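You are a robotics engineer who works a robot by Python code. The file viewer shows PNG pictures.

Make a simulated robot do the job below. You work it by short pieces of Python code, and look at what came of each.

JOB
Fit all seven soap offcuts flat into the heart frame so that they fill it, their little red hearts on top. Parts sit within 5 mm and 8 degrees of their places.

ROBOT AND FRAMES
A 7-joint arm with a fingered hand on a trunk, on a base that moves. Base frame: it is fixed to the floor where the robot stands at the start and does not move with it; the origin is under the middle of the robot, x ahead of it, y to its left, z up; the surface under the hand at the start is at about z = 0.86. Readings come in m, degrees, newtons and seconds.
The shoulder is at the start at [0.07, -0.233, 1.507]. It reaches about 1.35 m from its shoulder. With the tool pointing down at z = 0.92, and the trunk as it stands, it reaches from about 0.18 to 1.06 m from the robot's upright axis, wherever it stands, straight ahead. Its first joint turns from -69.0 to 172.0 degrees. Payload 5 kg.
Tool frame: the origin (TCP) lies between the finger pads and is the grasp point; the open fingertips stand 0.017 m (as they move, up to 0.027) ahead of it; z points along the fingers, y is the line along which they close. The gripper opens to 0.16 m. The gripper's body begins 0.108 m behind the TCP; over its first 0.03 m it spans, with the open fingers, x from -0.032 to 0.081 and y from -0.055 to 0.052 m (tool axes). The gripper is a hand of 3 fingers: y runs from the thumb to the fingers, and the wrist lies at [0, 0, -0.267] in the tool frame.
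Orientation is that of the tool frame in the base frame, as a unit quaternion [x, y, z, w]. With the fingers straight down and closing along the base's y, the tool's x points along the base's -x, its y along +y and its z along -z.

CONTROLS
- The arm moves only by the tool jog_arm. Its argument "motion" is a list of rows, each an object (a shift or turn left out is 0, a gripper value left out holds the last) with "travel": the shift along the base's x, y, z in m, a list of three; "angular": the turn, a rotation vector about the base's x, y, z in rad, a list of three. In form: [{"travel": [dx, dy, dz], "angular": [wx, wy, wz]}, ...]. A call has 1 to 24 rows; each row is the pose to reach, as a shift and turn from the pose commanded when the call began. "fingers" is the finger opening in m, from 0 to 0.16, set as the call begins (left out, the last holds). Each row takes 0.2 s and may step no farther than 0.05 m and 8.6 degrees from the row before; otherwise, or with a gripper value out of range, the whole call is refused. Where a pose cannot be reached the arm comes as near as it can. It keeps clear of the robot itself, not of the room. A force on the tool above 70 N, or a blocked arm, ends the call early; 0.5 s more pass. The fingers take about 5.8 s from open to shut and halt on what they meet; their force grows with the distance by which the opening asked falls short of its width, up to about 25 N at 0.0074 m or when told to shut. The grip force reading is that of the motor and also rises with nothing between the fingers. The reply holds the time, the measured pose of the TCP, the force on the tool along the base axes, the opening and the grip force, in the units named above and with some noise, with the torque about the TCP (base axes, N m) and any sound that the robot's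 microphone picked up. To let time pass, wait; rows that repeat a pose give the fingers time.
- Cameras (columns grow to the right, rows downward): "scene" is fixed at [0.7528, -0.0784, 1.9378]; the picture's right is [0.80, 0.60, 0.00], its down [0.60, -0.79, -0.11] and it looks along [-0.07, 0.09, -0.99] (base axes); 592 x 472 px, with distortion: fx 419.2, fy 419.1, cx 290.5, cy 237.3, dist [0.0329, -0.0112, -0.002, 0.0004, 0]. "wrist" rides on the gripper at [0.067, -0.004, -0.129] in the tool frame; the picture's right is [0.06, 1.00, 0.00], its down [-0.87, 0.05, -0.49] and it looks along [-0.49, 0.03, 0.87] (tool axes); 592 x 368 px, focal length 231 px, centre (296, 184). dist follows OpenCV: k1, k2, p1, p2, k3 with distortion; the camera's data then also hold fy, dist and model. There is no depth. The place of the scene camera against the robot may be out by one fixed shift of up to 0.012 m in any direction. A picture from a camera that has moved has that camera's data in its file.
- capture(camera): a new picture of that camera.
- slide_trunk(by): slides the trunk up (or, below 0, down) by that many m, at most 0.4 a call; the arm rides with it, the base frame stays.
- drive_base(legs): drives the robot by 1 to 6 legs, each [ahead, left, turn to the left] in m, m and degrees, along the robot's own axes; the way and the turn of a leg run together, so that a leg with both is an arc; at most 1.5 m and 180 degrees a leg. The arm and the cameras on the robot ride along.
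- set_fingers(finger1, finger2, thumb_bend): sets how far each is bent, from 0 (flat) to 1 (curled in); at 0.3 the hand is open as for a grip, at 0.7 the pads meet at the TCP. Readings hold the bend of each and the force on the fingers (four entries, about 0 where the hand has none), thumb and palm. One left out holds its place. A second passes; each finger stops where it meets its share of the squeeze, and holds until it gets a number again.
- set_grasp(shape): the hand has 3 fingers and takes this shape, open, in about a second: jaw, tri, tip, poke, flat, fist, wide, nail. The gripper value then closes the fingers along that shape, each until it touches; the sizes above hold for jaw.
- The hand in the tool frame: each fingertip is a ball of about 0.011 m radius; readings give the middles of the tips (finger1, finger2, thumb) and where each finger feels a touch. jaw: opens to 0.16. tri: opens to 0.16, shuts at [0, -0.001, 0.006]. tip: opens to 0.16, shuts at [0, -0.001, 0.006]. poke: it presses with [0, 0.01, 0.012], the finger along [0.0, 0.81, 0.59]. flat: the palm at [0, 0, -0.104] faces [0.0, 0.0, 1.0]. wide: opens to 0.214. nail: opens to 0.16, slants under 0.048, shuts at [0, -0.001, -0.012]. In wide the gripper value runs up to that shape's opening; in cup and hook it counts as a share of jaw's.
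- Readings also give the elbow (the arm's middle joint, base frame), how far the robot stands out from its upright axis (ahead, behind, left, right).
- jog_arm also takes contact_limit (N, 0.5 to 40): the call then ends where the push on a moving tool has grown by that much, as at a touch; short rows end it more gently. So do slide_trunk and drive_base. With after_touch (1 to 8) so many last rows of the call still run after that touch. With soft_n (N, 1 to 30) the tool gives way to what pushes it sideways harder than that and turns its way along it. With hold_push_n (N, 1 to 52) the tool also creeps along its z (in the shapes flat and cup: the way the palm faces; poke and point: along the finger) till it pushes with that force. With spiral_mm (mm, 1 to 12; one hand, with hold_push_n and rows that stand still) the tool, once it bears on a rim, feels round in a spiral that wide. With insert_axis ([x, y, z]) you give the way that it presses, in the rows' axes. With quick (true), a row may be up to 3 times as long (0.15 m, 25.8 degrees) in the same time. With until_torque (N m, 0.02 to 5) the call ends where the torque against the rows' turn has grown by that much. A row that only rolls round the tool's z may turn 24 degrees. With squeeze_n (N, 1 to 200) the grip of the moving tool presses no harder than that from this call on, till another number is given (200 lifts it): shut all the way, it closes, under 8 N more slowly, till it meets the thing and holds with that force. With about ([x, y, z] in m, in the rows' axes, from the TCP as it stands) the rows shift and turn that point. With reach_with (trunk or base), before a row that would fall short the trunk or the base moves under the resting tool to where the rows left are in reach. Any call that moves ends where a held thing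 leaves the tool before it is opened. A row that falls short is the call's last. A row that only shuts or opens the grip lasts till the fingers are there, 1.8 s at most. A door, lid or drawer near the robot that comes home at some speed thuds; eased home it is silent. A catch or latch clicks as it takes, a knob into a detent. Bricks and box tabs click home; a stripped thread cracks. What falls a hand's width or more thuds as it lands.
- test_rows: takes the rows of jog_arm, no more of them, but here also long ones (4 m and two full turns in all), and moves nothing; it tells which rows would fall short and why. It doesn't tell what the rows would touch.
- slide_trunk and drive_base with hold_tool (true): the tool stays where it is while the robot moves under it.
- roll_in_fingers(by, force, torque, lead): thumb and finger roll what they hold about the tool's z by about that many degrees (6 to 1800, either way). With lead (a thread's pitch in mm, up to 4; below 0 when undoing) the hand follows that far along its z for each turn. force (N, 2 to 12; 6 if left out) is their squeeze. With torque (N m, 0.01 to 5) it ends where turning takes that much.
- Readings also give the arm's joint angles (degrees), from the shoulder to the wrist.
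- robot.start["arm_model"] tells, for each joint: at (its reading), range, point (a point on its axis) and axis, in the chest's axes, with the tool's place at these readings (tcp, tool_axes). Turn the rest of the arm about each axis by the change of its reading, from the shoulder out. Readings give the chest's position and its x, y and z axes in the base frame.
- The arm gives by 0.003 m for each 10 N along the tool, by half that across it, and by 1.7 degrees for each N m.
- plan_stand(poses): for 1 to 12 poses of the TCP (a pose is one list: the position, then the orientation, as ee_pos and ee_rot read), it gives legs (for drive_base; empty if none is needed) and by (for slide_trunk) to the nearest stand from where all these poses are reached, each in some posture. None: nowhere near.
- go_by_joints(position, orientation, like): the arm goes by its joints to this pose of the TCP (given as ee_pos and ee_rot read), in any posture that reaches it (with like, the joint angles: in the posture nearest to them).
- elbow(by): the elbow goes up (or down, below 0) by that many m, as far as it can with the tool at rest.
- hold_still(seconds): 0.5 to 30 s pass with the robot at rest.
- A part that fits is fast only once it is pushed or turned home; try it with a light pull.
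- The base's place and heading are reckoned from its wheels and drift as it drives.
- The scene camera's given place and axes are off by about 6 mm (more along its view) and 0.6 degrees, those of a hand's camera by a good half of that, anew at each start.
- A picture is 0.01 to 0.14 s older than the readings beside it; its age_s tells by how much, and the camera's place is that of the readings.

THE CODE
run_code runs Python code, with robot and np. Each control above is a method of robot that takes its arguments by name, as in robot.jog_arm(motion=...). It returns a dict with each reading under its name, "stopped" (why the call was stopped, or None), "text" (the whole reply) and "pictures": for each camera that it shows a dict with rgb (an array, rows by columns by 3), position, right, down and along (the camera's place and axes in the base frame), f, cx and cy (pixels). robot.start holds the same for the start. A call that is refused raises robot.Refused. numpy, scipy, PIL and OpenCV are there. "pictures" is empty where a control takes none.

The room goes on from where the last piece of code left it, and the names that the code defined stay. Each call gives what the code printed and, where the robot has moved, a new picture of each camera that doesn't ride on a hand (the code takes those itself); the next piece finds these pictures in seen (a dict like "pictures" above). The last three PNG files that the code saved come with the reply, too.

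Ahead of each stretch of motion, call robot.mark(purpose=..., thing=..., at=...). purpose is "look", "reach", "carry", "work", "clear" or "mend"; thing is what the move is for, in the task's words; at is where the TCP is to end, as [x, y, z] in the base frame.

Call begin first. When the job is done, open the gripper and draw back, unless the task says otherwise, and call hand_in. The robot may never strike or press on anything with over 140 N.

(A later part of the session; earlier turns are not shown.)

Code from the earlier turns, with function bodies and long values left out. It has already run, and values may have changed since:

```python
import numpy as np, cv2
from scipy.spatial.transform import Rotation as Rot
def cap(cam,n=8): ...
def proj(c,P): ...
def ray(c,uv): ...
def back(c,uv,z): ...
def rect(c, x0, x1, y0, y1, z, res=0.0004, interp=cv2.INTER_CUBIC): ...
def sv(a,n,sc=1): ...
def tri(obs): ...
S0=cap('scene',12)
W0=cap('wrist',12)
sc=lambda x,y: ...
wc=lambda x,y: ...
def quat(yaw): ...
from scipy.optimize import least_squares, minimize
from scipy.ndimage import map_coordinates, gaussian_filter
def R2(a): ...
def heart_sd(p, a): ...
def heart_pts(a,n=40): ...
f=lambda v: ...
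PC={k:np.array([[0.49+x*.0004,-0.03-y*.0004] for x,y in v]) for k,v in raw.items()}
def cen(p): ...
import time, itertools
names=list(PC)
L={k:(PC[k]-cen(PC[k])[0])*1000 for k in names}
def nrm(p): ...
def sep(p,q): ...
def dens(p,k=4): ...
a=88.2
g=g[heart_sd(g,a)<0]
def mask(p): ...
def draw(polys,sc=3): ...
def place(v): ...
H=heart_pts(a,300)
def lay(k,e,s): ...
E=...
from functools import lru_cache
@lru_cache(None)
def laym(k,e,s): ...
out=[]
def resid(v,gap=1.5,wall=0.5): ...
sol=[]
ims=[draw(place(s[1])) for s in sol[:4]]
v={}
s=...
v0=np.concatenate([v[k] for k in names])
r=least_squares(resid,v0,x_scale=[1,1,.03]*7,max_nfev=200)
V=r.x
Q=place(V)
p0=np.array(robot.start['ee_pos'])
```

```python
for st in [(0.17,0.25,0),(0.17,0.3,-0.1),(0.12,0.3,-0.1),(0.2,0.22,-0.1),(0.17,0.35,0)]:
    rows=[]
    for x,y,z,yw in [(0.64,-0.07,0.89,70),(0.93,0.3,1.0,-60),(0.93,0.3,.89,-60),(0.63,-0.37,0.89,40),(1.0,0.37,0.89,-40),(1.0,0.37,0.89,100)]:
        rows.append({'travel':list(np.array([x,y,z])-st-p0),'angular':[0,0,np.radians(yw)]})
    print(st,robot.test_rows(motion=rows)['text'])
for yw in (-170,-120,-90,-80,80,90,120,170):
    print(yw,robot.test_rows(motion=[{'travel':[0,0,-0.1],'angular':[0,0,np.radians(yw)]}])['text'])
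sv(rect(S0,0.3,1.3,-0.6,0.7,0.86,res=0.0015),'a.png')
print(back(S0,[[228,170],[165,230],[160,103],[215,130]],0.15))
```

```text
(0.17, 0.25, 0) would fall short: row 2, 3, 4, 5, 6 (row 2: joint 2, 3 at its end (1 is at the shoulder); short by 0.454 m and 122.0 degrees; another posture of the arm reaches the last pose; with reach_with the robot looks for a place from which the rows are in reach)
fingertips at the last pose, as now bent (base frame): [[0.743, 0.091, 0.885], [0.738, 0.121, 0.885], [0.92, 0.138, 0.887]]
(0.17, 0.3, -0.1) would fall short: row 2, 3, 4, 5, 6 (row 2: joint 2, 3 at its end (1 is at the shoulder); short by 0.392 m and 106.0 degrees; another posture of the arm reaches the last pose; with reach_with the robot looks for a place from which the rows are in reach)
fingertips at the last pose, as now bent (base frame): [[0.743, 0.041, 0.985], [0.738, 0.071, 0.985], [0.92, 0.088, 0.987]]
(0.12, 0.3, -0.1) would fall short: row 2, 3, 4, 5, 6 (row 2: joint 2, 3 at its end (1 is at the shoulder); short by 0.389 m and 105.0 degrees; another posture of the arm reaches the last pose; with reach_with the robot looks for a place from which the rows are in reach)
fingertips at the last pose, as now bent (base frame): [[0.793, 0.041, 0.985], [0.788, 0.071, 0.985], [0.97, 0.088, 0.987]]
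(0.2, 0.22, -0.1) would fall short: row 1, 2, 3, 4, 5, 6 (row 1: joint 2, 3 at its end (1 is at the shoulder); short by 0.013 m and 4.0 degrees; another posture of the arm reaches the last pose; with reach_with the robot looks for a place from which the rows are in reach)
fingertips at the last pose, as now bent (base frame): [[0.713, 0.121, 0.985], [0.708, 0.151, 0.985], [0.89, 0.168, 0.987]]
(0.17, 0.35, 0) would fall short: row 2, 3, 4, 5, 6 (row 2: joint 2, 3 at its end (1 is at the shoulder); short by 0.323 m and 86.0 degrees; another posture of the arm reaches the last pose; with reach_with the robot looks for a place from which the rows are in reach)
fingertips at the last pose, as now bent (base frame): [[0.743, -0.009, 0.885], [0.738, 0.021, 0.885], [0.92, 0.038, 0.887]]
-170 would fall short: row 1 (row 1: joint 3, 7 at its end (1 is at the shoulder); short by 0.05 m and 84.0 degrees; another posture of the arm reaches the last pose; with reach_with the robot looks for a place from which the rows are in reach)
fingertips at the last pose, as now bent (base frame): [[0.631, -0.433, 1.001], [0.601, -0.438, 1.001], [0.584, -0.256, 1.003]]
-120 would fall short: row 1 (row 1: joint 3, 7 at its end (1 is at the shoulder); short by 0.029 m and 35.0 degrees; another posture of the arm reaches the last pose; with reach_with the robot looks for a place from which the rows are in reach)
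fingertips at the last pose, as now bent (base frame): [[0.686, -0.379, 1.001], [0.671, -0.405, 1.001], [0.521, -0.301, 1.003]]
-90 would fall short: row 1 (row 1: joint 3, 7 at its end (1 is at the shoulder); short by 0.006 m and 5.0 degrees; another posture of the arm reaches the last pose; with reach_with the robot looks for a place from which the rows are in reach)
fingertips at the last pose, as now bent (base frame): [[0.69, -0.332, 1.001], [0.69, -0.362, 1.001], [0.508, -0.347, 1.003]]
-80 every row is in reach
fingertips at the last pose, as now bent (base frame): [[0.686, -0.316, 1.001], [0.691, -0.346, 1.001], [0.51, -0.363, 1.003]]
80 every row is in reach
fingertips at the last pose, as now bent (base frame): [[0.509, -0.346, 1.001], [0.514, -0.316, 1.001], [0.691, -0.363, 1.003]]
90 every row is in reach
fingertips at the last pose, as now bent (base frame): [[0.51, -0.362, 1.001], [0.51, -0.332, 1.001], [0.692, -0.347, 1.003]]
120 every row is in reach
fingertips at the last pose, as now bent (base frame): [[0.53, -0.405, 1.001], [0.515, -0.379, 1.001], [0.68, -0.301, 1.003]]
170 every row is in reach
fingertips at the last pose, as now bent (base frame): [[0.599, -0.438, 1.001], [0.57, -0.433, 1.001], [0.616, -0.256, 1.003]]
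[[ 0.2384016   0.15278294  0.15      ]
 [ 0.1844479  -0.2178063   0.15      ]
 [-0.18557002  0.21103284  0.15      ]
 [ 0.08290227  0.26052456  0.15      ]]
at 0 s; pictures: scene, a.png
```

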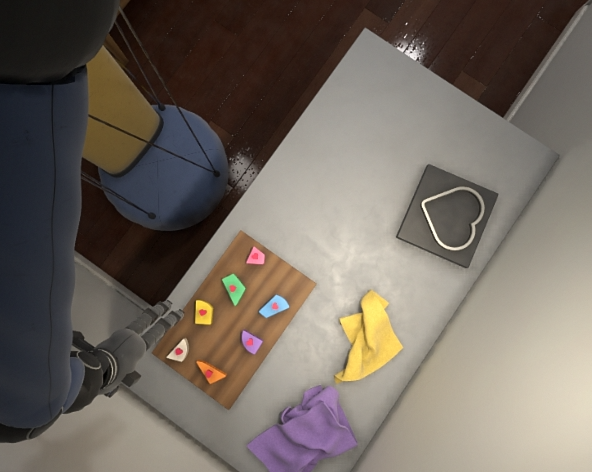

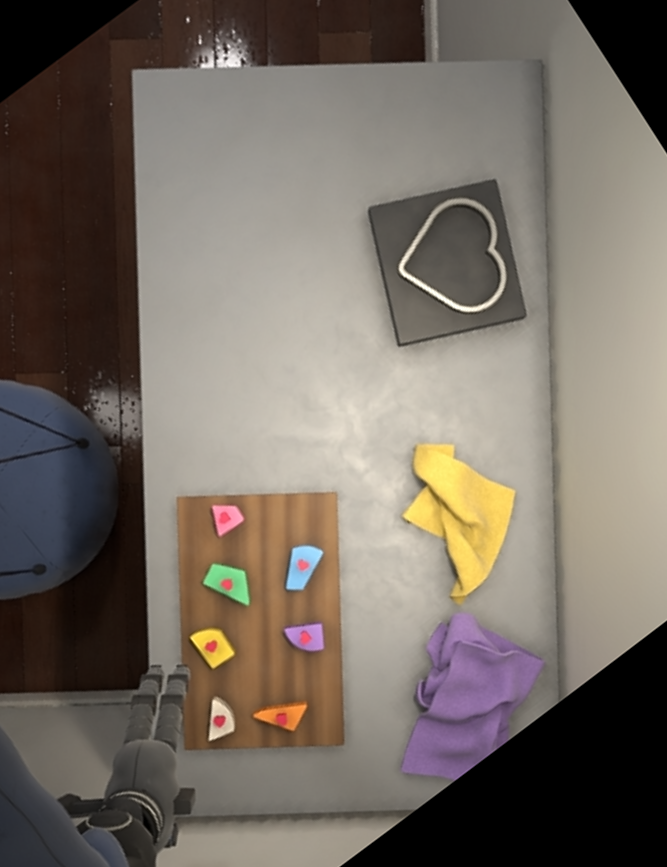

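```python
AM=robot.start['arm_model']; AT=np.array(AM['at']); RG=np.array(AM['range']); PT=np.array(AM['point']); AX=np.array(AM['axis']); AX/=np.linalg.norm(AX,axis=1)[:,None]
def fk(q):
    R=np.eye(3);t=np.zeros(3);pts=[]
    for i in range(7):
        pts.append(R@PT[i]+t)
        Ri=cv2.Rodrigues(AX[i]*np.radians(q[i]-AT[i]))[0]; t=t+R@(PT[i]-Ri@PT[i]); R=R@Ri
    return R@AM['tcp']+t,R@np.array(AM['tool_axes']).T,np.array(pts)
CH=np.array(robot.start['chest position'])
def ik(p,yaw,q0,st,w=0.0):
    Rt=Rot.from_quat(quat(yaw)).as_matrix(); pt=np.array(p)-CH-st
    def f(q):
        t,R,_=fk(q); return np.r_[(t-pt)*10,cv2.Rodrigues(R@Rt.T)[0].ravel(),1e-4*(q-q0)]
    r=least_squares(f,np.clip(q0,RG[:,0]+.1,RG[:,1]-.1),bounds=(RG[:,0],RG[:,1]),max_nfev=60); return r.x,np.abs(r.fun[:6]).max()
np.set_printoptions(precision=4,suppress=True,linewidth=160)
rng=np.random.default_rng(0)
st=np.array([0.17,0.3,0.0])
for p in [(0.64,-0.07,0.89),(0.63,-0.37,0.89),(0.97,0.3,0.89)]:
    ss=[]
    for i in range(40):
        q,e=ik(p,40,rng.uniform(RG[:,0],RG[:,1]),st)
        if e<3e-3: ss.append(q)
    ss.sort(key=lambda q:q[2]); print(p)
    for q in ss[::2]: print('  ',q.round(0),(fk(q)[2][3]+CH+st).round(2),np.minimum(q-RG[:,0],RG[:,1]-q)[:6].min().round())
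```

```text
(0.64, -0.07, 0.89)
   [  97.   57. -142.  127.  -48.  -22.   19.] [ 0.56 -0.39  1.52] 5.0
   [  71.   66. -106.  126.  -66.  -25.   15.] [ 0.48 -0.43  1.41] 18.0
   [ 65.  67. -99. 126. -69. -26.  15.] [ 0.47 -0.44  1.4 ] 15.0
   [ 49.  67. -78. 125. -77. -28.  14.] [ 0.44 -0.43  1.35] 7.0
   [ 35.  64. -60. 125. -84. -29.  13.] [ 0.41 -0.43  1.3 ] 0.0
   [ 35.  64. -60. 125. -84. -29.  13.] [ 0.41 -0.43  1.3 ] 0.0
(0.63, -0.37, 0.89)
   [ 110.   86. -147.  108.  -55.   -9.  -22.] [ 0.31 -0.49  1.5 ] 0.0
   [  99.   87. -135.  108.  -56.  -10.  -22.] [ 0.3  -0.49  1.49] 12.0
   [  84.   88. -118.  108.  -57.  -10.  -23.] [ 0.3  -0.49  1.48] 27.0
   [  69.   88. -103.  108.  -58.  -10.  -23.] [ 0.29 -0.49  1.48] 26.0
   [ 35.  88. -67. 107. -59. -11. -24.] [ 0.29 -0.49  1.47] 25.0
   [-66. 145. -29. 110.  14.   0.   8.] [ 0.67 -0.27  1.66] 0.0
   [-61. 138. -23. 110.   3.   1.   3.] [ 0.61 -0.32  1.67] 5.0
   [-13.  83. -13. 107. -67. -14. -26.] [ 0.26 -0.49  1.42] 17.0
   [-17.  68.   6. 105. -84. -23. -31.] [ 0.22 -0.46  1.3 ] 0.0
   [ 70.   0. 103. 105.  83. -23.  34.] [0.77 0.03 1.31] 1.0
   [ 84.   5. 118. 107.  65. -14.  29.] [ 0.79 -0.02  1.43] 19.0
   [110.  29. 147. 110.  21.  -0.  11.] [ 0.7  -0.23  1.65] 0.0
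(0.97, 0.3, 0.89)
   [ 100.    1. -147.   84.  -34.   15.   45.] [0.8  0.07 1.58] 0.0
   [  87.   13. -120.   81.  -60.    2.   29.] [ 0.79 -0.02  1.46] 24.0
   [  82.   15. -109.   79.  -67.   -4.   25.] [ 0.79 -0.05  1.42] 17.0
   [ 67.  17. -83.  76. -84. -21.  17.] [ 0.75 -0.06  1.3 ] 0.0
   [ 67.  17. -83.  76. -84. -21.  17.] [ 0.75 -0.06  1.3 ] 0.0
   [  27.   -1.  -30.   84.   35. -112. -135.] [0.53 0.09 1.02] 3.0
   [  23.   -9.  -14.   86.   -6. -111. -108.] [0.49 0.16 1.01] 4.0
   [  23.   -9.  -12.   86.  -11. -111. -105.] [0.49 0.17 1.01] 4.0
at 0 s; pictures: none, as the robot has not moved
```

```python
def toloc(p,yaw,st):
    xy=R2(-np.radians(st[3]))@(np.array(p[:2])-st[:2]); return np.r_[xy,p[2]-st[2]],yaw-st[3]
def best(p,yaw,st):
    pl,yl=toloc(p,yaw,np.array(st)); b=(-99,None)
    for q3 in (80,100,115,130,140):
        q,e=ik(pl,yl,np.array([85,10,q3,100,55,0,30.]),np.zeros(3))
        m=np.minimum(q-RG[:,0],RG[:,1]-q)[:6].min()
        if e<3e-3 and m>b[0]: b=(m,q)
    return b
TP=[(0.64,-0.07,0.9),(0.63,-0.37,0.9),(0.74,-0.37,1.0),(0.92,0.3,1.0),(0.99,0.37,0.9)]
for st in [(0.12,0.45,0,20),(0.12,0.4,0,30),(0.1,0.3,0,40),(0.05,0.2,0,50),(0.0,0.0,0,60),(0.1,0.55,0,15),(0.0,0.35,0,35),(0.1,0.4,-0.1,30)]:
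    bs=[best(p,60,st) for p in TP]; print(st,[round(b[0]) for b in bs])
    for b in (bs[1],bs[4]): print('    ',None if b[1] is None else b[1].round())
```

```text
(0.12, 0.45, 0, 20) [22, 19, 17, 9, 7]
     [ 83.  44. 120.  88.  65.  -4.   7.]
     [ 99. -14. 140.  89.  42.   9.  64.]
(0.12, 0.4, 0, 30) [21, 16, 14, 13, 12]
     [ 78.  52. 122.  93.  68.  -8.   5.]
     [ 96. -11. 132.  93.  49.   4.  69.]
(0.1, 0.3, 0, 40) [16, 16, 11, 17, 15]
     [ 77.  56. 125. 102.  68. -12.   2.]
     [ 92.  -8. 126.  91.  54.   2.  78.]
(0.05, 0.2, 0, 50) [16, 16, 13, 22, 21]
     [ 76.  59. 127. 106.  68. -13.   5.]
     [ 86.  -2. 116.  81.  63.  -0.  90.]
(0.0, 0.0, 0, 60) [15, 18, 13, 24, 23]
     [ 80.  52. 127. 118.  66. -19.  12.]
     [ 86.   8. 121.  62.  61.  11. 107.]
(0.1, 0.55, 0, 15) [24, 20, 19, 12, 9]
     [ 83.  48. 121.  71.  64.   4.  14.]
     [ 94. -14. 132.  84.  50.   8.  64.]
(0.0, 0.35, 0, 35) [23, 18, 16, 19, 19]
     [ 81.  51. 121.  88.  66.  -5.  15.]
     [ 91.  -2. 128.  74.  54.  11.  80.]
(0.1, 0.4, -0.1, 30) [16, 11, 9, 13, 13]
     [ 88.  50. 108.  97.  73.  -3.   3.]
     [105.  -9. 134.  96.  48.  11.  65.]
at 0 s; pictures: none, as the robot has not moved
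```

```python
def tr(st,seq):
    rows=[]
    for x,y,z,yw in seq:
        pl,yl=toloc((x,y,z),yw,np.array(st)); rows.append({'travel':list(pl-p0),'angular':[0,0,np.radians(yl)]})
    return robot.test_rows(motion=rows)['text'].split('\n')[0]
for st in [(0.05,0.2,0,50),(0.05,0.25,0,45),(0.05,0.3,0,40)]:
    print(st,tr(st,[(0.6,-0.348,1.107,0),(0.64,-0.07,0.9,100),(0.64,-0.07,0.98,100),(0.92,0.3,1.0,20),(1.0,0.37,.89,0),(0.63,-0.37,0.98,100),(0.63,-0.37,0.89,200),(0.76,-0.25,0.89,100),(1.02,0.26,0.89,200)]))
```

```text
(0.05, 0.2, 0, 50) would fall short: row 1 (row 1: joint 4 at its end (1 is at the shoulder); short by 0.444 m and 28.0 degrees; another posture of the arm reaches the last pose; with reach_with the robot looks for a place from which the rows are in reach)
(0.05, 0.25, 0, 45) every row is in reach
(0.05, 0.3, 0, 40) every row is in reach
at 0 s; pictures: scene
```

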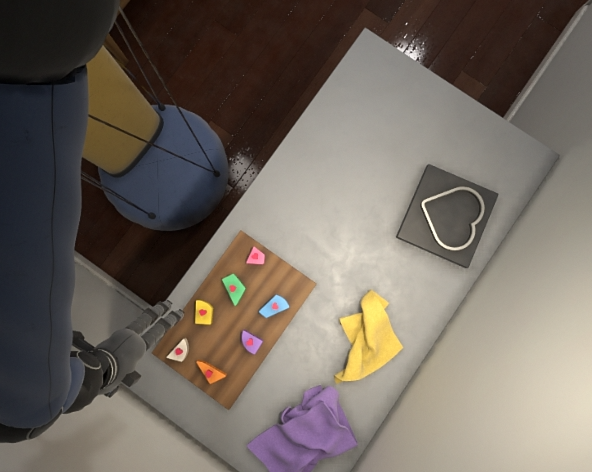

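```python
robot.mark(purpose='reach',thing='soap offcuts (stand that also reaches the heart frame)',at=list(p0))
r=robot.drive_base(legs=[[0.153,0.27,40]],hold_tool=True); print(r['text'])
W1=cap('wrist',12); sv(W1['rgb'],'w.png',2); print({k:v for k,v in W1.items() if k!='rgb'})
```

```text
t: 6.8
ee_pos: [0.5888, -0.3618, 1.1064]
ee_rot: [0.01, 1.0, 0.0, -0.001]
wrist_force: [0.2, -0.3, -0.2]
wrist_torque: [0.0, 0.01, -0.01]
width: 0.1601
gripper_force: 0.1
shape: jaw
bend: [0.3, 0.3, 0.3]
finger forces: [0.0, 0.1, 0.1, 0.1, 0.1, 0.0]
fingertips: [[0.0153, 0.0897, 0.0064], [-0.0145, 0.0907, 0.0063], [0.0005, -0.0914, 0.0046]]
joint angles: [122.5, 50.6, 89.0, 115.5, 59.0, 7.5, 51.4]
elbow: [0.7531, -0.0266, 1.6869]
trunk travel left (down, up): [-0.897, 0.043]
robot x, y, heading: [0.0479, 0.2979, 38.9]
stands out: [0.445, 0.28, 0.28, 0.94]
chest position: [0.0582, 0.2923, 1.5069]
chest axes: [[0.7792, 0.6268, -0.0018], [-0.6268, 0.7791, 0.0066], [0.0055, -0.004, 1.0]]
{'position': array([ 0.5207, -0.363 ,  1.2354]), 'right': array([-0.0437,  0.999 ,  0.    ]), 'down': array([0.872 , 0.0381, 0.4879]), 'along': array([ 0.4875,  0.0213, -0.8729]), 'f': 231.1, 'cx': 296.0, 'cy': 184.0, 'age_s': 0.039}
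at 7 s; pictures: scene, w.png
```

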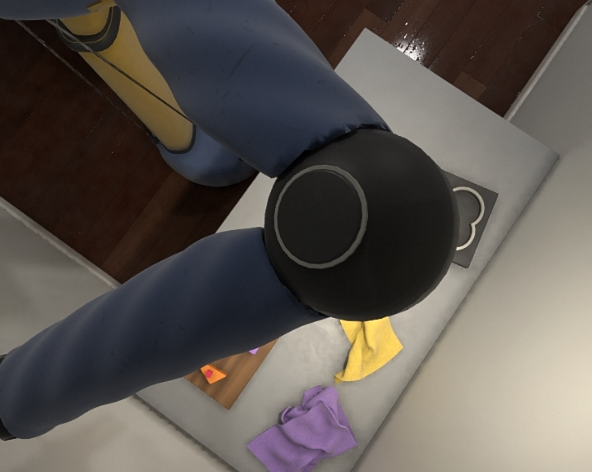

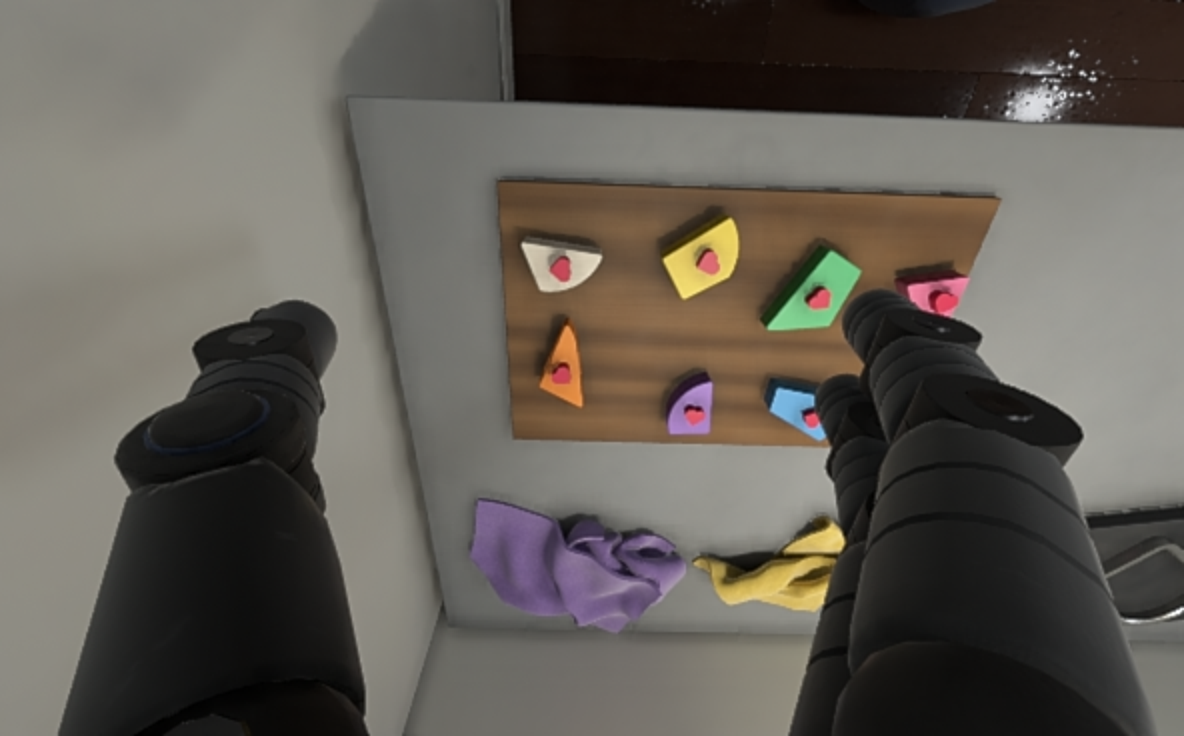

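```python
LAST=r
def pose(r=None):
    r=r or LAST; return np.array(r['ee_pos']),Rot.from_quat(r['ee_rot'])
YAW=-1.1
def yawof(R,near):
    M=R.as_matrix(); y=np.degrees(np.arctan2(-M[0,1],M[1,1])); return near+(y-near+180)%360-180
def mkrows(way,v=0.22,w=38,nmin=3):
    # way: list of (x,y,z,yaw); smooth path from the present pose, tool levelled on the way
    p,R=pose(); y0=yawof(R,YAW); tilt=(Rot.from_quat(quat(y0))*R.inv()).as_rotvec()
    K=np.vstack([np.r_[p,y0],np.array(way,float)])
    def tl(K): d=np.diff(K,axis=0); return np.r_[0,np.cumsum(np.maximum(np.linalg.norm(d[:,:3],axis=1)/v,np.abs(d[:,3])/w)+1e-9)]
    if len(K)>2:
        for it in range(3):
            N=[K[0]]
            for i in range(len(K)-1):
                if i>0: N.append(.75*K[i]+.25*K[i+1])
                if i<len(K)-2: N.append(.25*K[i]+.75*K[i+1])
            K=np.array(N+[K[-1]])
    T=tl(K); n=max(nmin,int(np.ceil(T[-1]/0.2))+2)
    sp=np.minimum(1,np.minimum(np.arange(n)+1,n-np.arange(n))/3.0); s=np.cumsum(sp)/sp.sum()
    rows=[]
    for si in s:
        k=np.array([np.interp(si*T[-1],T,K[:,j]) for j in range(4)])
        Rr=Rot.from_euler('z',k[3]-y0,degrees=True)*Rot.from_rotvec(tilt*si); rv=Rr.as_rotvec()
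        if abs(k[3]-y0)>170 and rv[2]*(k[3]-y0)<0: an=np.linalg.norm(rv); rv=rv/an*(an-2*np.pi)
        rows.append({'travel':[float(x) for x in k[:3]-p],'angular':[float(x) for x in rv]})
    return rows
def show(r):
    print({k:r.get(k) for k in ('stopped','t','ee_pos','ee_rot','wrist_force','wrist_torque','width','gripper_force','finger forces','fingertips','joint angles','sound')})
def go(way,v=0.22,w=38,nmin=3,**kw):
    global LAST,YAW
    rows=mkrows(way,v,w,nmin); assert len(rows)<=24,len(rows)
    t=robot.test_rows(motion=rows)['text']; assert t.startswith('every'),t
    LAST=robot.jog_arm(motion=rows,**kw); YAW=yawof(pose()[1],way[-1][3]); show(LAST); return LAST
VW={'W0':W0,'W1':W1}
def snap(n):
    c=cap('wrist',10); c['read']={k:v for k,v in LAST.items() if k!='pictures'}; VW[n]=c; sv(c['rgb'],'w.png',2); return c
ps=[robot.capture(camera='wrist')['pictures']['wrist'] for i in range(6)]
print(np.std([q['position'] for q in ps],0),np.std([q['along'] for q in ps],0),np.std([q['rgb'] for q in ps],0).mean())
robot.mark(purpose='reach',thing='white soap offcut',at=[0.625,-0.378,0.895])
go([(0.625,-0.34,1.0,55)],v=0.15)
snap('A1')
```

```text
[0. 0. 0.] [0. 0. 0.] 2.7796328211018175
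{'stopped': None, 't': 9.6, 'ee_pos': [0.6237, -0.3378, 1.0026], 'ee_rot': [-0.461, 0.887, 0.002, 0.002], 'wrist_force': [0.0, 0.5, -0.4], 'wrist_torque': [0.0, -0.01, -0.01], 'width': 0.1601, 'gripper_force': 0.1, 'finger forces': [0.0, 0.0, 0.0, 0.0, 0.0, 0.0], 'fingertips': [[0.0153, 0.0897, 0.0064], [-0.0145, 0.0907, 0.0063], [0.0005, -0.0914, 0.0046]], 'joint angles': [112.1, 52.8, 105.3, 111.3, 54.9, 0.7, 1.3], 'sound': None}
at 10 s; pictures: scene, w.png
```

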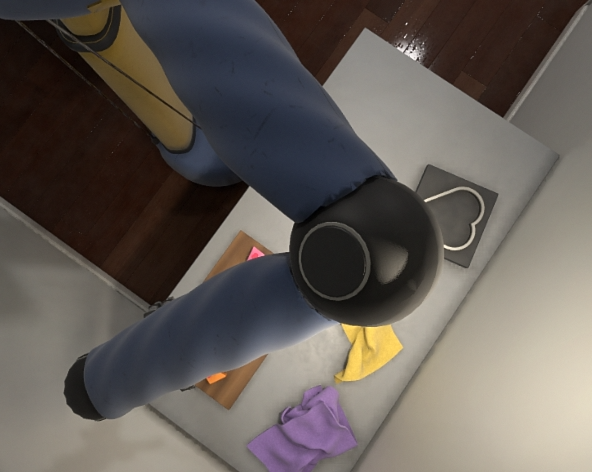

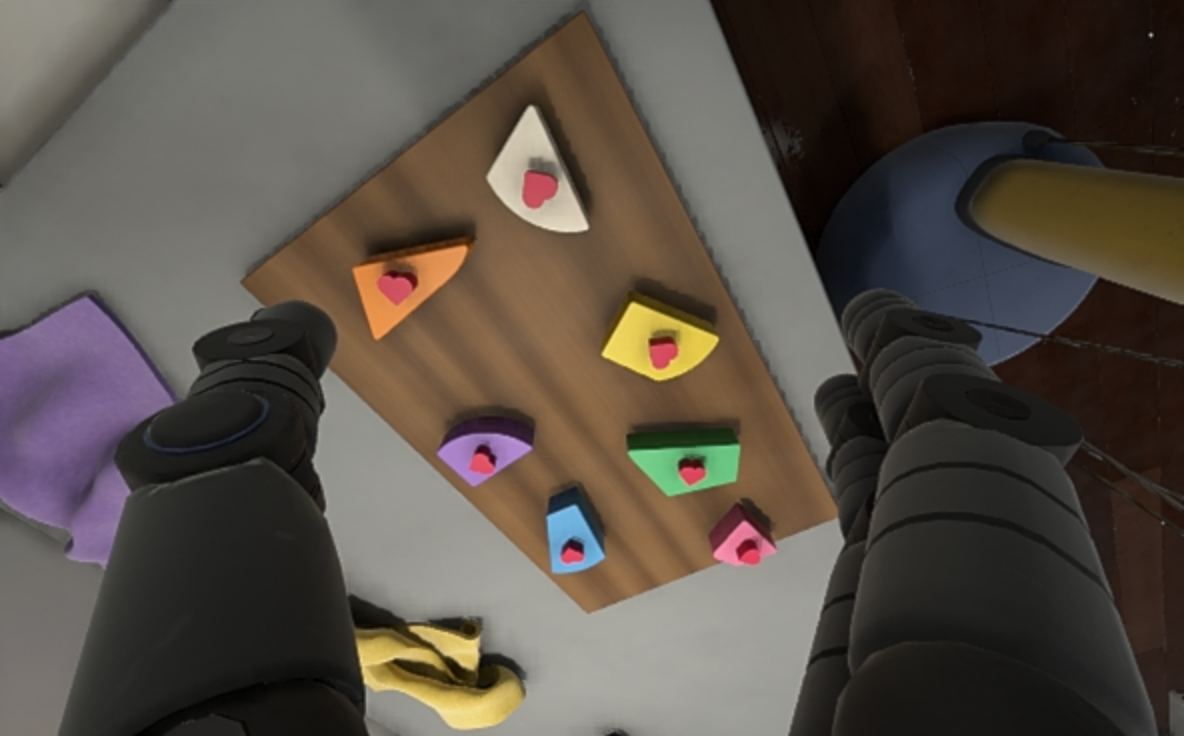

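```python
c=VW['A1']
sv(c['rgb'][135:295,210:400],'a.png',7)
sv(c['rgb'][45:175,170:305],'b.png',8)
for a_,b_ in [((561,269),(539,188)),((561,374),(397,287)),((708,262),(663,354)),((694,414),(483,461)),((819,299),(692,473)),((498,181),(584,11)),((513,438),(242,283)),((521,242),(531,105)),((684,298),(601,353)),((583,406),(378,339))]:
    print(tri([(W1,wc(*a_)),(c,wc(*b_))]))
```

```text
(array([ 0.6259, -0.3812,  0.8981]), [array([0.51, 0.52]), array([ 0.17, -1.23])])
(array([ 0.7094, -0.3802,  0.9112]), [array([0.04, 0.77]), array([ 0.95, -0.89])])
(array([ 0.6155, -0.2734,  0.9016]), [array([0.39, 0.97]), array([ 0.68, -1.23])])
(array([ 0.7491, -0.2644,  0.9028]), [array([-0.08,  0.53]), array([ 0.62, -0.48])])
(array([ 0.6401, -0.184 ,  0.901 ]), [array([0.12, 0.66]), array([ 0.48, -0.65])])
(array([ 0.5706, -0.4313,  0.8628]), [array([0.52, 0.19]), array([-0.21, -1.08])])
(array([ 0.7737, -0.4215,  0.9122]), [array([ 0.02, -0.03]), array([-0.08, -0.05])])
(array([ 0.6111, -0.4124,  0.8818]), [array([0.74, 0.44]), array([-0.16, -1.58])])
(array([ 0.6497, -0.2835,  0.8842]), [array([0.16, 0.51]), array([ 0.38, -0.64])])
(array([ 0.7503, -0.3615,  0.8944]), [array([-0.07,  0.36]), array([ 0.53, -0.34])])
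at 10 s; pictures: a.png, b.png
```

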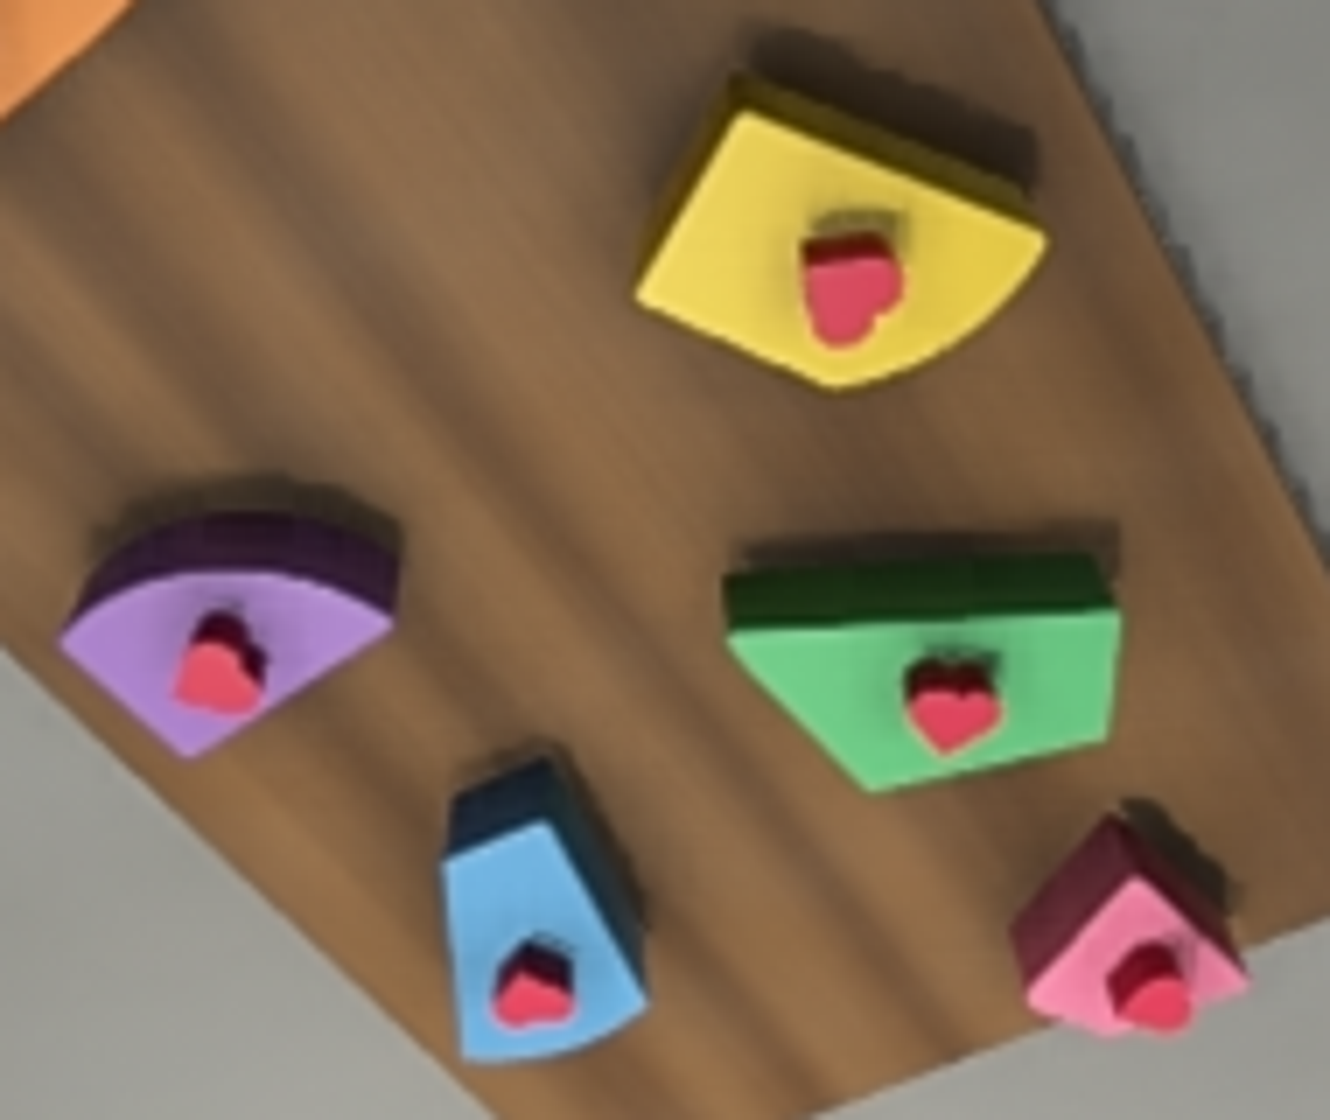

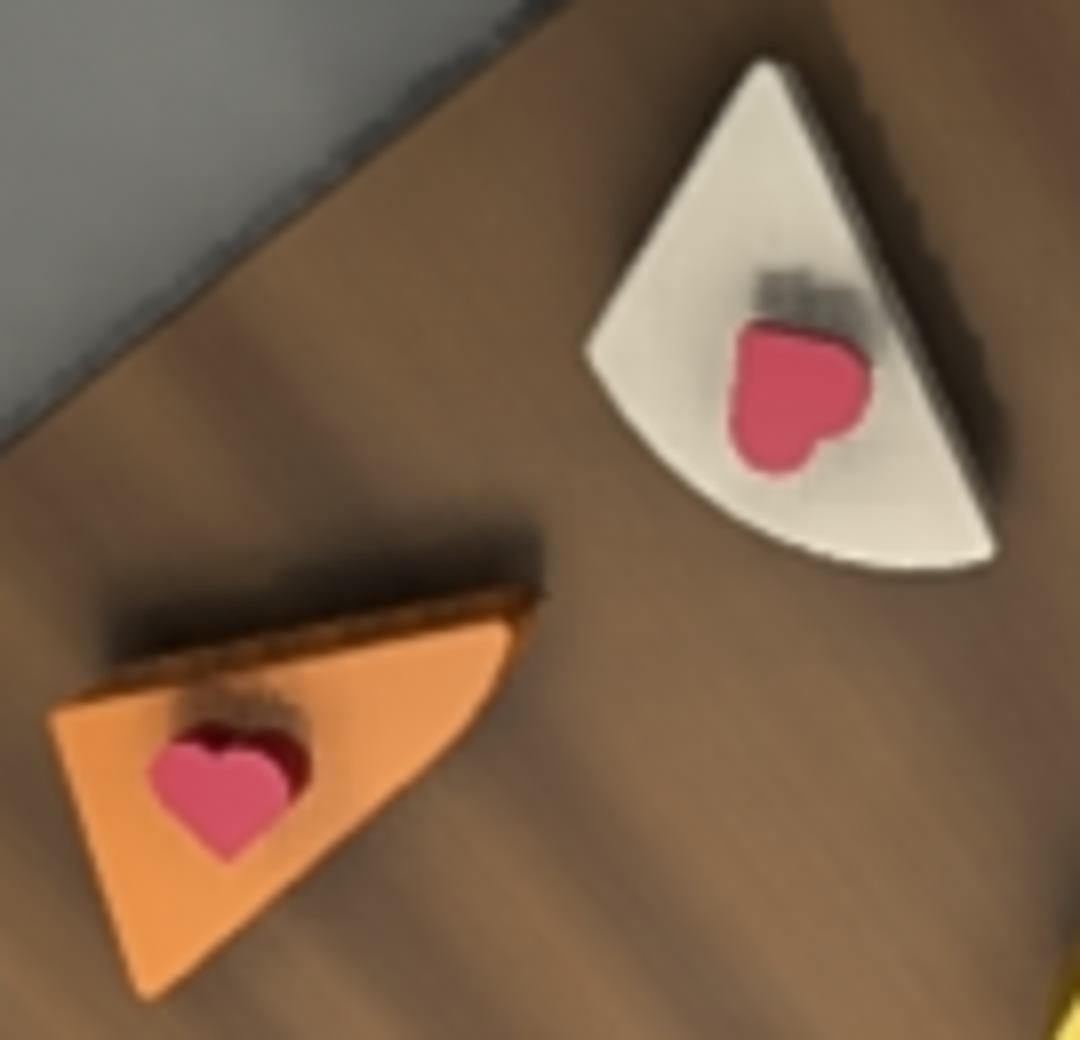

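```python
def ln(p,q):
    p=np.array(p,float);q=np.array(q,float);d=q-p;n=np.array([-d[1],d[0]])/np.linalg.norm(d);return [np.arctan2(n[1],n[0]),n@p]
M={'a':np.array([89.]),'dl':np.array([0.8]),'cuts':np.array([ln((-44,-18),(62.4,-1)),ln((23,-6),(10,70)),ln((17,33),(72,47)),ln((-9,-11),(-29,33)),ln((18,-73),(1.5,-10)),ln((8,-33.5),(71,-49))]).ravel(),
   'zb':np.array([870.]),'th':np.array([20.]),'kh':np.array([10.]),'ka':np.array([11.]),'mount':np.zeros(6),'bias':np.zeros(2)}
CELL={'pink':[(0,1),(3,1)],'green':[(0,1),(3,-1),(1,1)],'yellow':[(0,1),(1,-1),(2,-1)],'purple':[(0,1),(1,-1),(2,1)],'orange':[(0,-1),(4,1)],'blue':[(0,-1),(4,-1),(5,1)],'white':[(0,-1),(4,-1),(5,-1)]}
def half_sd(p,a,sg):
    q=p*[1,sg]; r=a/2; c=np.array([r,r])/np.sqrt(2)
    u=(q[:,0]+q[:,1])/np.sqrt(2); v=(-q[:,0]+q[:,1])/np.sqrt(2)
    return np.where(u>r,np.linalg.norm(q-c,axis=-1)-r,v-r), -u-r
def prims(k,p,M):
    cu=M['cuts'].reshape(6,2); o=list(half_sd(p,M['a'][0],CELL[k][0][1]))
    for i,s in CELL[k]: o.append(-s*(p@[np.cos(cu[i,0]),np.sin(cu[i,0])]-cu[i,1]))
    return np.array(o)+M['dl'][0]
C0={k:V[3*i:3*i+2].copy() for i,k in enumerate(names)}
def radial(fn,c,n=360,rmax=90):
    t=np.arange(n)*2*np.pi/n; d=np.stack([np.cos(t),np.sin(t)],1); lo=np.zeros(n);hi=lo+rmax
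    for i in range(18):
        m=(lo+hi)/2; o=fn(c+d*m[:,None])>0; hi=np.where(o,m,hi);lo=np.where(o,lo,m)
    return c+d*lo[:,None]
def outline(k,n=720): return radial(lambda p:prims(k,p,M).max(0),C0[k],n)
def resamp(p,step):
    q=np.vstack([p,p[:1]]); s=np.r_[0,np.cumsum(np.linalg.norm(np.diff(q,axis=0),axis=1))]; t=np.arange(0,s[-1],step)
    return np.stack([np.interp(t,s,q[:,0]),np.interp(t,s,q[:,1])],1)
def cam(n,M):
    c=dict(VW[n]); Rc=np.stack([c['right'],c['down'],c['along']],1); pos=c['position'].copy()
    if 'dist' not in c:
        pos=pos+Rc@M['mount'][:3]/1000; Rc=Rc@cv2.Rodrigues(np.radians(M['mount'][3:]))[0]
    if 'v_'+n in M:
        e=M['v_'+n]; dR=cv2.Rodrigues(np.radians(e[3:]))[0]
        piv=pos if 'dist' in c else pos+Rc@[0,-0.005,0.145]
        pos=piv+dR@(pos-piv)+e[:3]/1000; Rc=dR@Rc
    c['position']=pos;c['right'],c['down'],c['along']=Rc.T; return c
# a body pose: x,y (mm, of the point C0), yaw(rad), z of its underside, tilt x, tilt y (rad)
def bodyT(P): return cv2.Rodrigues(np.array([P[4],P[5],0.]))[0]@cv2.Rodrigues(np.array([0,0,P[2]]))[0],np.array([P[0],P[1],P[3]])
def toW(k,P,p,h):
    R,t=bodyT(P); return (np.c_[p-C0[k],np.full(len(p),h)]@R.T+t)/1000
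def toL(k,P,c,uv,h):
    R,t=bodyT(P); o=(c['position']*1000-t)@R; d=ray(c,uv)@R; s=(h-o[2])/d[:,2:]
    return (o+s*d)[:,:2]+C0[k]
def samp(img,uv): return np.stack([map_coordinates(img[...,i],[uv[...,1],uv[...,0]],order=1,mode='nearest') for i in range(3)],-1)
def findedge(img,uv,nn,rad,colr=None,tol=45,minc=18):
    t=np.arange(-rad-3,rad+3.01,.25); pr=samp(img,uv[:,None]+nn[:,None]*t[None,:,None])
    gr=np.linalg.norm(np.roll(pr,-3,1)-np.roll(pr,3,1),axis=2); ins=np.roll(pr,8,1); outs=np.roll(pr,-8,1)
    sc=gr*(np.abs(t)<=rad)
    if colr is not None: sc=sc*(np.linalg.norm(ins-colr,axis=2)<tol)*(np.linalg.norm(outs-colr,axis=2)>tol*.7)
    j=sc.argmax(1); i=np.arange(len(uv)); ok=(sc[i,j]>minc)&(np.abs(t[j])<rad)
    jj=np.clip(j[:,None]+np.arange(-5,6),0,len(t)-1); w=np.maximum(gr[i[:,None],jj]-.5*gr[i,j][:,None],0)+1e-9
    tt=(w*t[jj]).sum(1)/w.sum(1)
    return uv+nn*tt[:,None],ok,outs[i,j]
def knob_pts(k,M,step):
    kp=M['k_'+k]; return resamp(heart_pts(M['ka'][0],60),step)@R2(kp[2]).T+kp[:2]
def hgt(part,M): return {'top':M['th'][0],'bot':0.,'knob':M['th'][0]+M['kh'][0],'kbot':M['th'][0]}[part]
def measure(n,k,P,part,rad,c=None):
    c=c or cam(n,M); img=c['rgb']; dist=np.linalg.norm(c['position']*1000-[P[0],P[1],P[3]+20]); px=dist/c['f']; step=max(px*1.3,.6)
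    h=hgt(part,M); p=knob_pts(k,M,step*.7) if part in('knob','kbot') else resamp(outline(k),step)
    tg=np.roll(p,-1,0)-np.roll(p,1,0); tg/=np.linalg.norm(tg,axis=1)[:,None]; nl=np.stack([tg[:,1],-tg[:,0]],1)
    good=(np.roll(tg,1,0)*np.roll(tg,-1,0)).sum(1)>(0.8 if part in('knob','kbot') else 0.97)
    uv=proj(c,toW(k,P,p,h)); t2=proj(c,toW(k,P,p+tg*.1,h))-uv; nn=np.stack([t2[:,1],-t2[:,0]],1); nn/=np.linalg.norm(nn,axis=1)[:,None]
    nn*=np.sign(((proj(c,toW(k,P,p+nl*.1,h))-uv)*nn).sum(1))[:,None]
    if part in('bot','kbot'):
        up=hgt('top' if part=='bot' else 'knob',M)
        good&=((uv-proj(c,toW(k,P,p,up)))*nn).sum(1)>rad+2.5; colr=None
    else:
        colr=np.median(samp(img,proj(c,toW(k,P,p-nl*(3 if part=='knob' else 5),h))),0)
    e,ok,outs=findedge(img,uv,nn,rad,colr,tol=60 if 'dist' in c else 50)
    good&=ok&(e[:,0]>3)&(e[:,1]>3)&(e[:,0]<img.shape[1]-4)&(e[:,1]<img.shape[0]-4)
    if 'mask' in c: good&=map_coordinates(c['mask'],[e[:,1],e[:,0]],order=0)==0
    if part=='top':
        kp=knob_pts(k,M,1); hull=cv2.convexHull(np.vstack([proj(c,toW(k,P,kp,hh)) for hh in (h,hgt('knob',M))]).astype(np.float32))
        good&=np.array([cv2.pointPolygonTest(hull,(float(x),float(y)),True)<-2.5 for x,y in e])
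    lab=prims(k,p,M).argmax(0)
    return dict(n=n,k=k,part=part,uv=e[good],nn=nn[good],lab=lab[good])
def eres(o,P,M,c=None):
    if len(o['uv'])==0: return np.zeros(0)
    c=c or cam(o['n'],M); k=o['k']; N=len(o['uv']); p=toL(k,P,c,np.vstack([o['uv'],o['uv']+o['nn']*.2]),hgt(o['part'],M))
    if o['part'] in('knob','kbot'):
        kp=M['k_'+k]; d=heart_sd((p-kp[:2])@R2(kp[2]),M['ka'][0])
    else: d=prims(k,p,M)[np.r_[o['lab'],o['lab']],np.arange(2*N)]
    s=np.maximum((d[N:]-d[:N]),.5*np.linalg.norm(p[N:]-p[:N],axis=1))/.2
    return d[:N]/s-(M['bias'][int('dist' in c)] if o['part']=='top' else 0)
def fitpose(n,k,P,rads=(7,5,3,2),free=(0,1,2),parts=('top',)):
    P=np.array(P,float); free=list(free); c=cam(n,M)
    for rad in rads:
        os_=[measure(n,k,P,pt,rad,c) for pt in parts]
        def f(x):
            Q=P.copy();Q[free]=x; return np.r_[np.concatenate([eres(o,Q,M,c) for o in os_]),(x-P[free])*1e-3]
        r=least_squares(f,P[free],loss='soft_l1',f_scale=.3,x_scale=np.array([1,1,.03,1,.03,.03])[free]); P[free]=r.x
    return P,os_,np.median(np.abs(r.fun))
def overlay(n,items,sc=3,box=None,obs=()):
    c=cam(n,M); im=cv2.resize(np.clip(c['rgb'],0,255).astype(np.uint8),None,fx=sc,fy=sc,interpolation=cv2.INTER_CUBIC)
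    T=lambda uv:(((uv+.5)*sc-.5)*16).astype(np.int32)
    for k,P in items:
        for p,h in ([(outline(k),hgt('top',M)),(knob_pts(k,M,.5),hgt('knob',M))] if k!='frame' else frame_curves()):
            cv2.polylines(im,[T(proj(c,toW(k,P,p,h)))],True,(0,255,255),1,cv2.LINE_AA,4)
    for o in obs:
        for u in T(o['uv']): cv2.circle(im,tuple(int(x) for x in u),16,(255,0,255),-1,cv2.LINE_AA,4)
    return im if box is None else im[box[2]*sc:box[3]*sc,box[0]*sc:box[1]*sc]
VW['S0']=S0
for k in names: M['k_'+k]=np.r_[C0[k],0.]
PV={};OB=[]
for n in ('S0','W1','A1'):
    for i,k in enumerate(names):
        cxy=cen(PC[k])[0]*1000
        if n!='S0': cxy=cxy+[-7+(cxy[1]+375)*.02,-8-(cxy[0]-630)*.02]
        if n=='W1' and k in('pink','blue'): continue
        P,os_,e=fitpose(n,k,[*cxy,-V[3*i+2],870,0,0],rads=(3,2,2) if n=='S0' else (7,5,3,2)); PV[n,k]=P; OB+=os_; print(n,k,P[:3],len(os_[0]['uv']),round(e,2))
sv(overlay('A1',[(k,PV['A1',k]) for k in names],4,(160,410,40,300),[o for o in OB if o['n']=='A1']),'a.png')
```

```text
S0 pink [641.9704 -76.1977   2.9369] 31 0.09
S0 green [ 645.4524 -170.5239    4.0695] 50 0.13
S0 blue [ 752.9763 -147.5843    1.2751] 47 0.16
S0 yellow [ 621.7082 -264.7921   -4.3208] 45 0.15
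S0 purple [ 759.4594 -249.2236   -3.2588] 39 0.05
S0 white [ 632.5265 -373.1073    1.7185] 34 0.05
S0 orange [ 727.2294 -365.4272   -2.2013] 39 0.21
W1 green [ 641.8418 -180.9281    4.05  ] 77 0.26
W1 yellow [ 616.1475 -275.4176   -4.3385] 78 0.36
W1 purple [ 755.1064 -262.2716   -3.274 ] 54 0.12
W1 white [ 624.891  -384.9029    1.7024] 66 0.13
W1 orange [ 720.4986 -378.6843   -2.2264] 66 0.31
A1 pink [641.7778 -84.3118   2.9089] 44 0.08
A1 green [ 643.6904 -179.3118    4.0519] 100 0.2
A1 blue [ 752.735  -157.0339    1.2515] 82 0.2
A1 yellow [ 617.9758 -273.813    -4.3405] 110 0.42
A1 purple [ 757.595  -260.4946   -3.2739] 74 0.14
A1 white [ 626.688  -383.4747    1.701 ] 103 0.24
A1 orange [ 723.1107 -377.1135   -2.2353] 94 0.16
at 10 s; pictures: a.png
```

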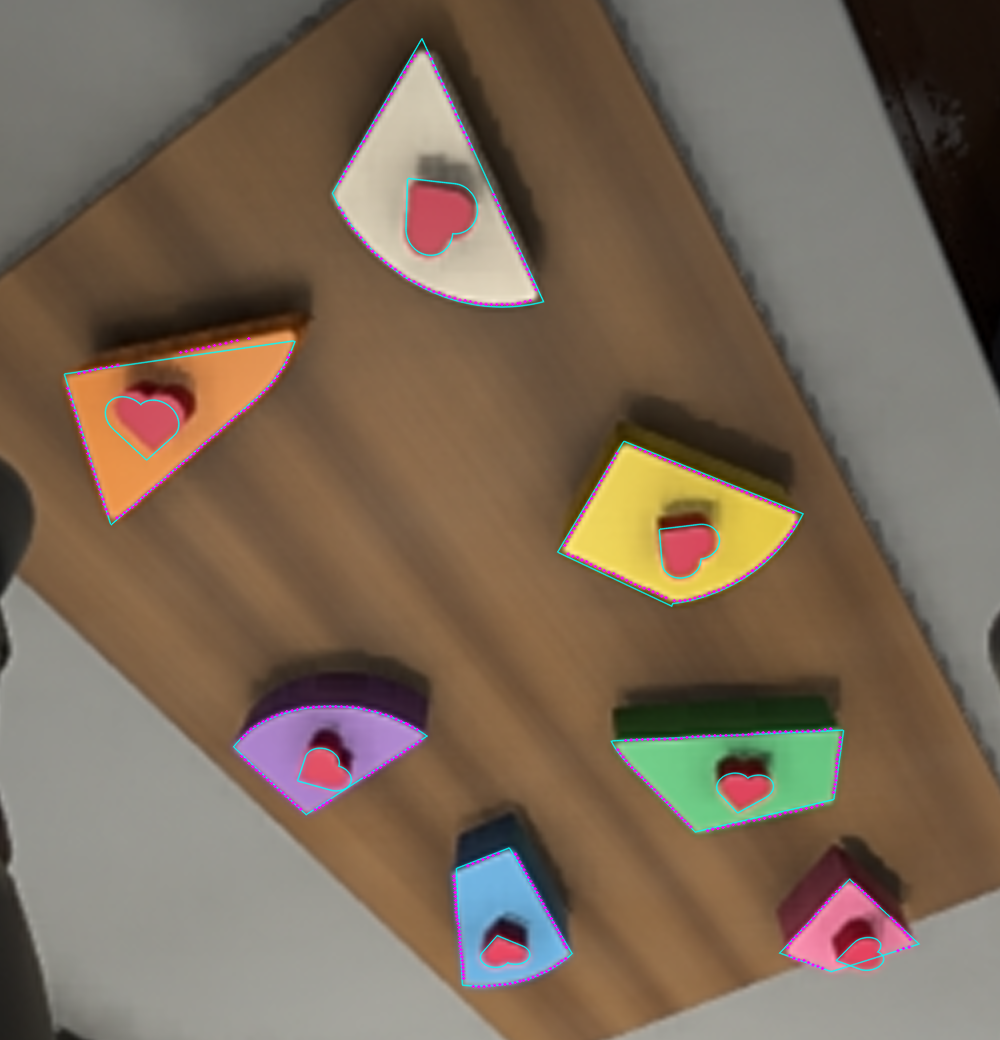

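```python
import copy
for k in names: M['p_'+k]=PV['A1',k][:3].copy()
M['v_S0']=np.array([0,0,0,0,0,0.]);M['v_W1']=np.zeros(6);M['v_A1']=np.zeros(6)
def getP(key,M):
    v=M[key]
    if len(v)==6: return v
    return np.r_[v,M['zb' if key[0]=='p' else 'zf'][0],0,0]
def prior(key):
    if key=='mount': return np.zeros(6),np.array([2.5,2.5,3.5,.3,.3,.3])
    if key=='v_S0': return np.zeros(6),np.array([20,20,12,.6,.6,2])
    if key[:2]=='v_': return np.zeros(6),np.array([.4,.4,.4,.1,.1,.1])
    if key=='bias': return np.zeros(2),np.array([.1,.2])
    return None
def ba(OB,keys,sig=0.5,nfev=12,verbose=True):
    off=np.cumsum([0]+[len(M[k]) for k in keys]); x0=np.concatenate([M[k] for k in keys])
    def un(x):
        N=dict(M)
        for i,k in enumerate(keys): N[k]=x[off[i]:off[i+1]]
        return N
    mu=x0.copy(); sd=np.full(len(x0),30.)
    for i,k in enumerate(keys):
        if prior(k): mu[off[i]:off[i+1]],sd[off[i]:off[i+1]]=prior(k)
    def ro(o,N):
        e=(fres if o['k']=='frame' else eres)(o,getP(o['key'],N),N); return np.sign(e)*np.sqrt(.3**2*np.log1p((e/.3)**2))/sig
    def dep(o,k):
        if k[:2]=='v_': return o['n']==k[2:]
        if k[:2]=='k_': return o['k']==k[2:] and o['part'][0]=='k'
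        if k[1:2]=='_': return o['key']==k
        if k in('kh','ka'): return o['part'][0]=='k'
        if k in('cuts','dl'): return o['part'] in('top','bot')
        return True
    ro_=np.cumsum([0]+[len(o['uv']) for o in OB])
    def f(x):
        N=un(x); return np.concatenate([ro(o,N) for o in OB]+[(x-mu)/sd])
    def J(x):
        f0=f(x); A=np.zeros((len(f0),len(x))); A[ro_[-1]:]=np.diag(1/sd)
        for i,k in enumerate(keys):
            ds=[j for j,o in enumerate(OB) if dep(o,k)]
            for c in range(off[i],off[i+1]):
                y=x.copy();y[c]+=1e-4;N=un(y)
                for j in ds: A[ro_[j]:ro_[j+1],c]=(ro(OB[j],N)-f0[ro_[j]:ro_[j+1]])/1e-4
        return A
    r=least_squares(f,x0,J,x_scale='jac',max_nfev=nfev); M.update({k:v.copy() for k,v in un(r.x).items()})
    s=np.sqrt(np.diag(np.linalg.inv(r.jac.T@r.jac)))
    print('cost',r.cost,'n',ro_[-1],'med px',np.median(np.abs(r.fun[:ro_[-1]]))*sig)
    if verbose:
        for i,k in enumerate(keys):
            if verbose is True or k in verbose: print(' ',k,M[k].round(3),'+-',s[off[i]:off[i+1]].round(2))
for o in OB: o['key']='p_'+o['k']
t0=time.time()
ba(OB,['a','dl','cuts','zb','mount','bias','v_S0','v_W1','v_A1']+['p_'+k for k in names],nfev=25,verbose=False)
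SEE=[(n,k,'p_'+k) for n,k in PV]
def remeasure(rad=1.5,krad=1.5,see=None):
    OB=[]
    for n,k,key in (see or SEE):
        if k=='frame': os_=fmeasure(n,getP(key,M),rad)
        else: os_=[measure(n,k,getP(key,M),pt,krad if pt=='knob' else rad) for pt in (('top',) if n[0]=='S' else ('top','knob','bot') if key[0]=='p' else ('top','knob'))]
        for o in os_:
            o['key']=key
            if len(o['uv'])>3: OB.append(o)
    return OB
KEYS=['a','dl','cuts','zb','th','kh','ka','mount','bias','v_S0','v_W1','v_A1']+['p_'+k for k in names]+['k_'+k for k in names]
OB=remeasure(2,3); ba(OB,KEYS,verbose=False); OB=remeasure(); ba(OB,KEYS); print(time.time()-t0)
sv(overlay('A1',[(k,getP('p_'+k,M)) for k in names],4,(160,410,40,300),[o for o in OB if o['n']=='A1']),'a.png')
```

```text
cost 26.532492800999396 n 1233 med px 0.05758469430842304
cost 67.87014326366162 n 1828 med px 0.06934453536022235
cost 56.83053668929341 n 1821 med px 0.06985748252754032
  a [87.151] +- [0.89]
  dl [0.649] +- [0.2]
  cuts [  1.745 -10.215  -2.96  -21.837   1.81   27.039  -2.732  13.513  -2.827   2.11    1.397 -32.346] +- [0.   0.16 0.01 0.4  0.01 0.52 0.01 0.31 0.01 0.28 0.01 0.45]
  zb [872.401] +- [3.64]
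  th [18.792] +- [0.25]
  kh [9.486] +- [0.56]
  ka [10.437] +- [0.08]
  mount [ 1.439  0.068  0.466 -0.003  0.16   0.02 ] +- [0.88 1.65 2.72 0.11 0.17 0.26]
  bias [0.109 0.097] +- [0.07 0.05]
  v_S0 [ -5.026 -10.518   5.317   0.031  -0.153  -0.993] +- [8.09 6.82 5.67 0.36 0.43 0.31]
  v_W1 [ 0.03   0.023 -0.017 -0.015 -0.021  0.024] +- [0.39 0.4  0.39 0.09 0.09 0.07]
  v_A1 [-0.026 -0.016  0.012 -0.     0.031 -0.02 ] +- [0.39 0.4  0.39 0.09 0.09 0.07]
  p_pink [639.73  -84.749   2.923] +- [1.49 1.7  0.01]
  p_green [ 641.753 -179.204    4.051] +- [1.11 1.25 0.01]
  p_blue [ 751.504 -156.643    1.217] +- [1.46 1.44 0.01]
  p_yellow [ 615.151 -272.804   -4.334] +- [0.99 0.84 0.01]
  p_purple [ 753.823 -261.453   -3.261] +- [1.61 1.4  0.01]
  p_white [ 626.477 -383.784    1.63 ] +- [0.9  1.06 0.01]
  p_orange [ 720.039 -375.143   -2.239] +- [1.3  1.14 0.01]
  k_pink [-34.347   1.908  -0.076] +- [0.49 0.87 0.08]
  k_green [-0.942 23.637  0.012] +- [0.47 0.37 0.04]
  k_blue [ 41.949 -22.509   0.028] +- [0.86 0.42 0.07]
  k_yellow [46.203 19.283  0.027] +- [0.57 0.39 0.03]
  k_purple [36.589 54.226  0.012] +- [0.58 0.72 0.04]
  k_white [ 38.076 -54.303  -0.019] +- [0.47 0.58 0.03]
  k_orange [ -6.731 -36.294   0.001] +- [0.32 0.46 0.03]
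5.526092290878296
at 10 s; pictures: a.png
```

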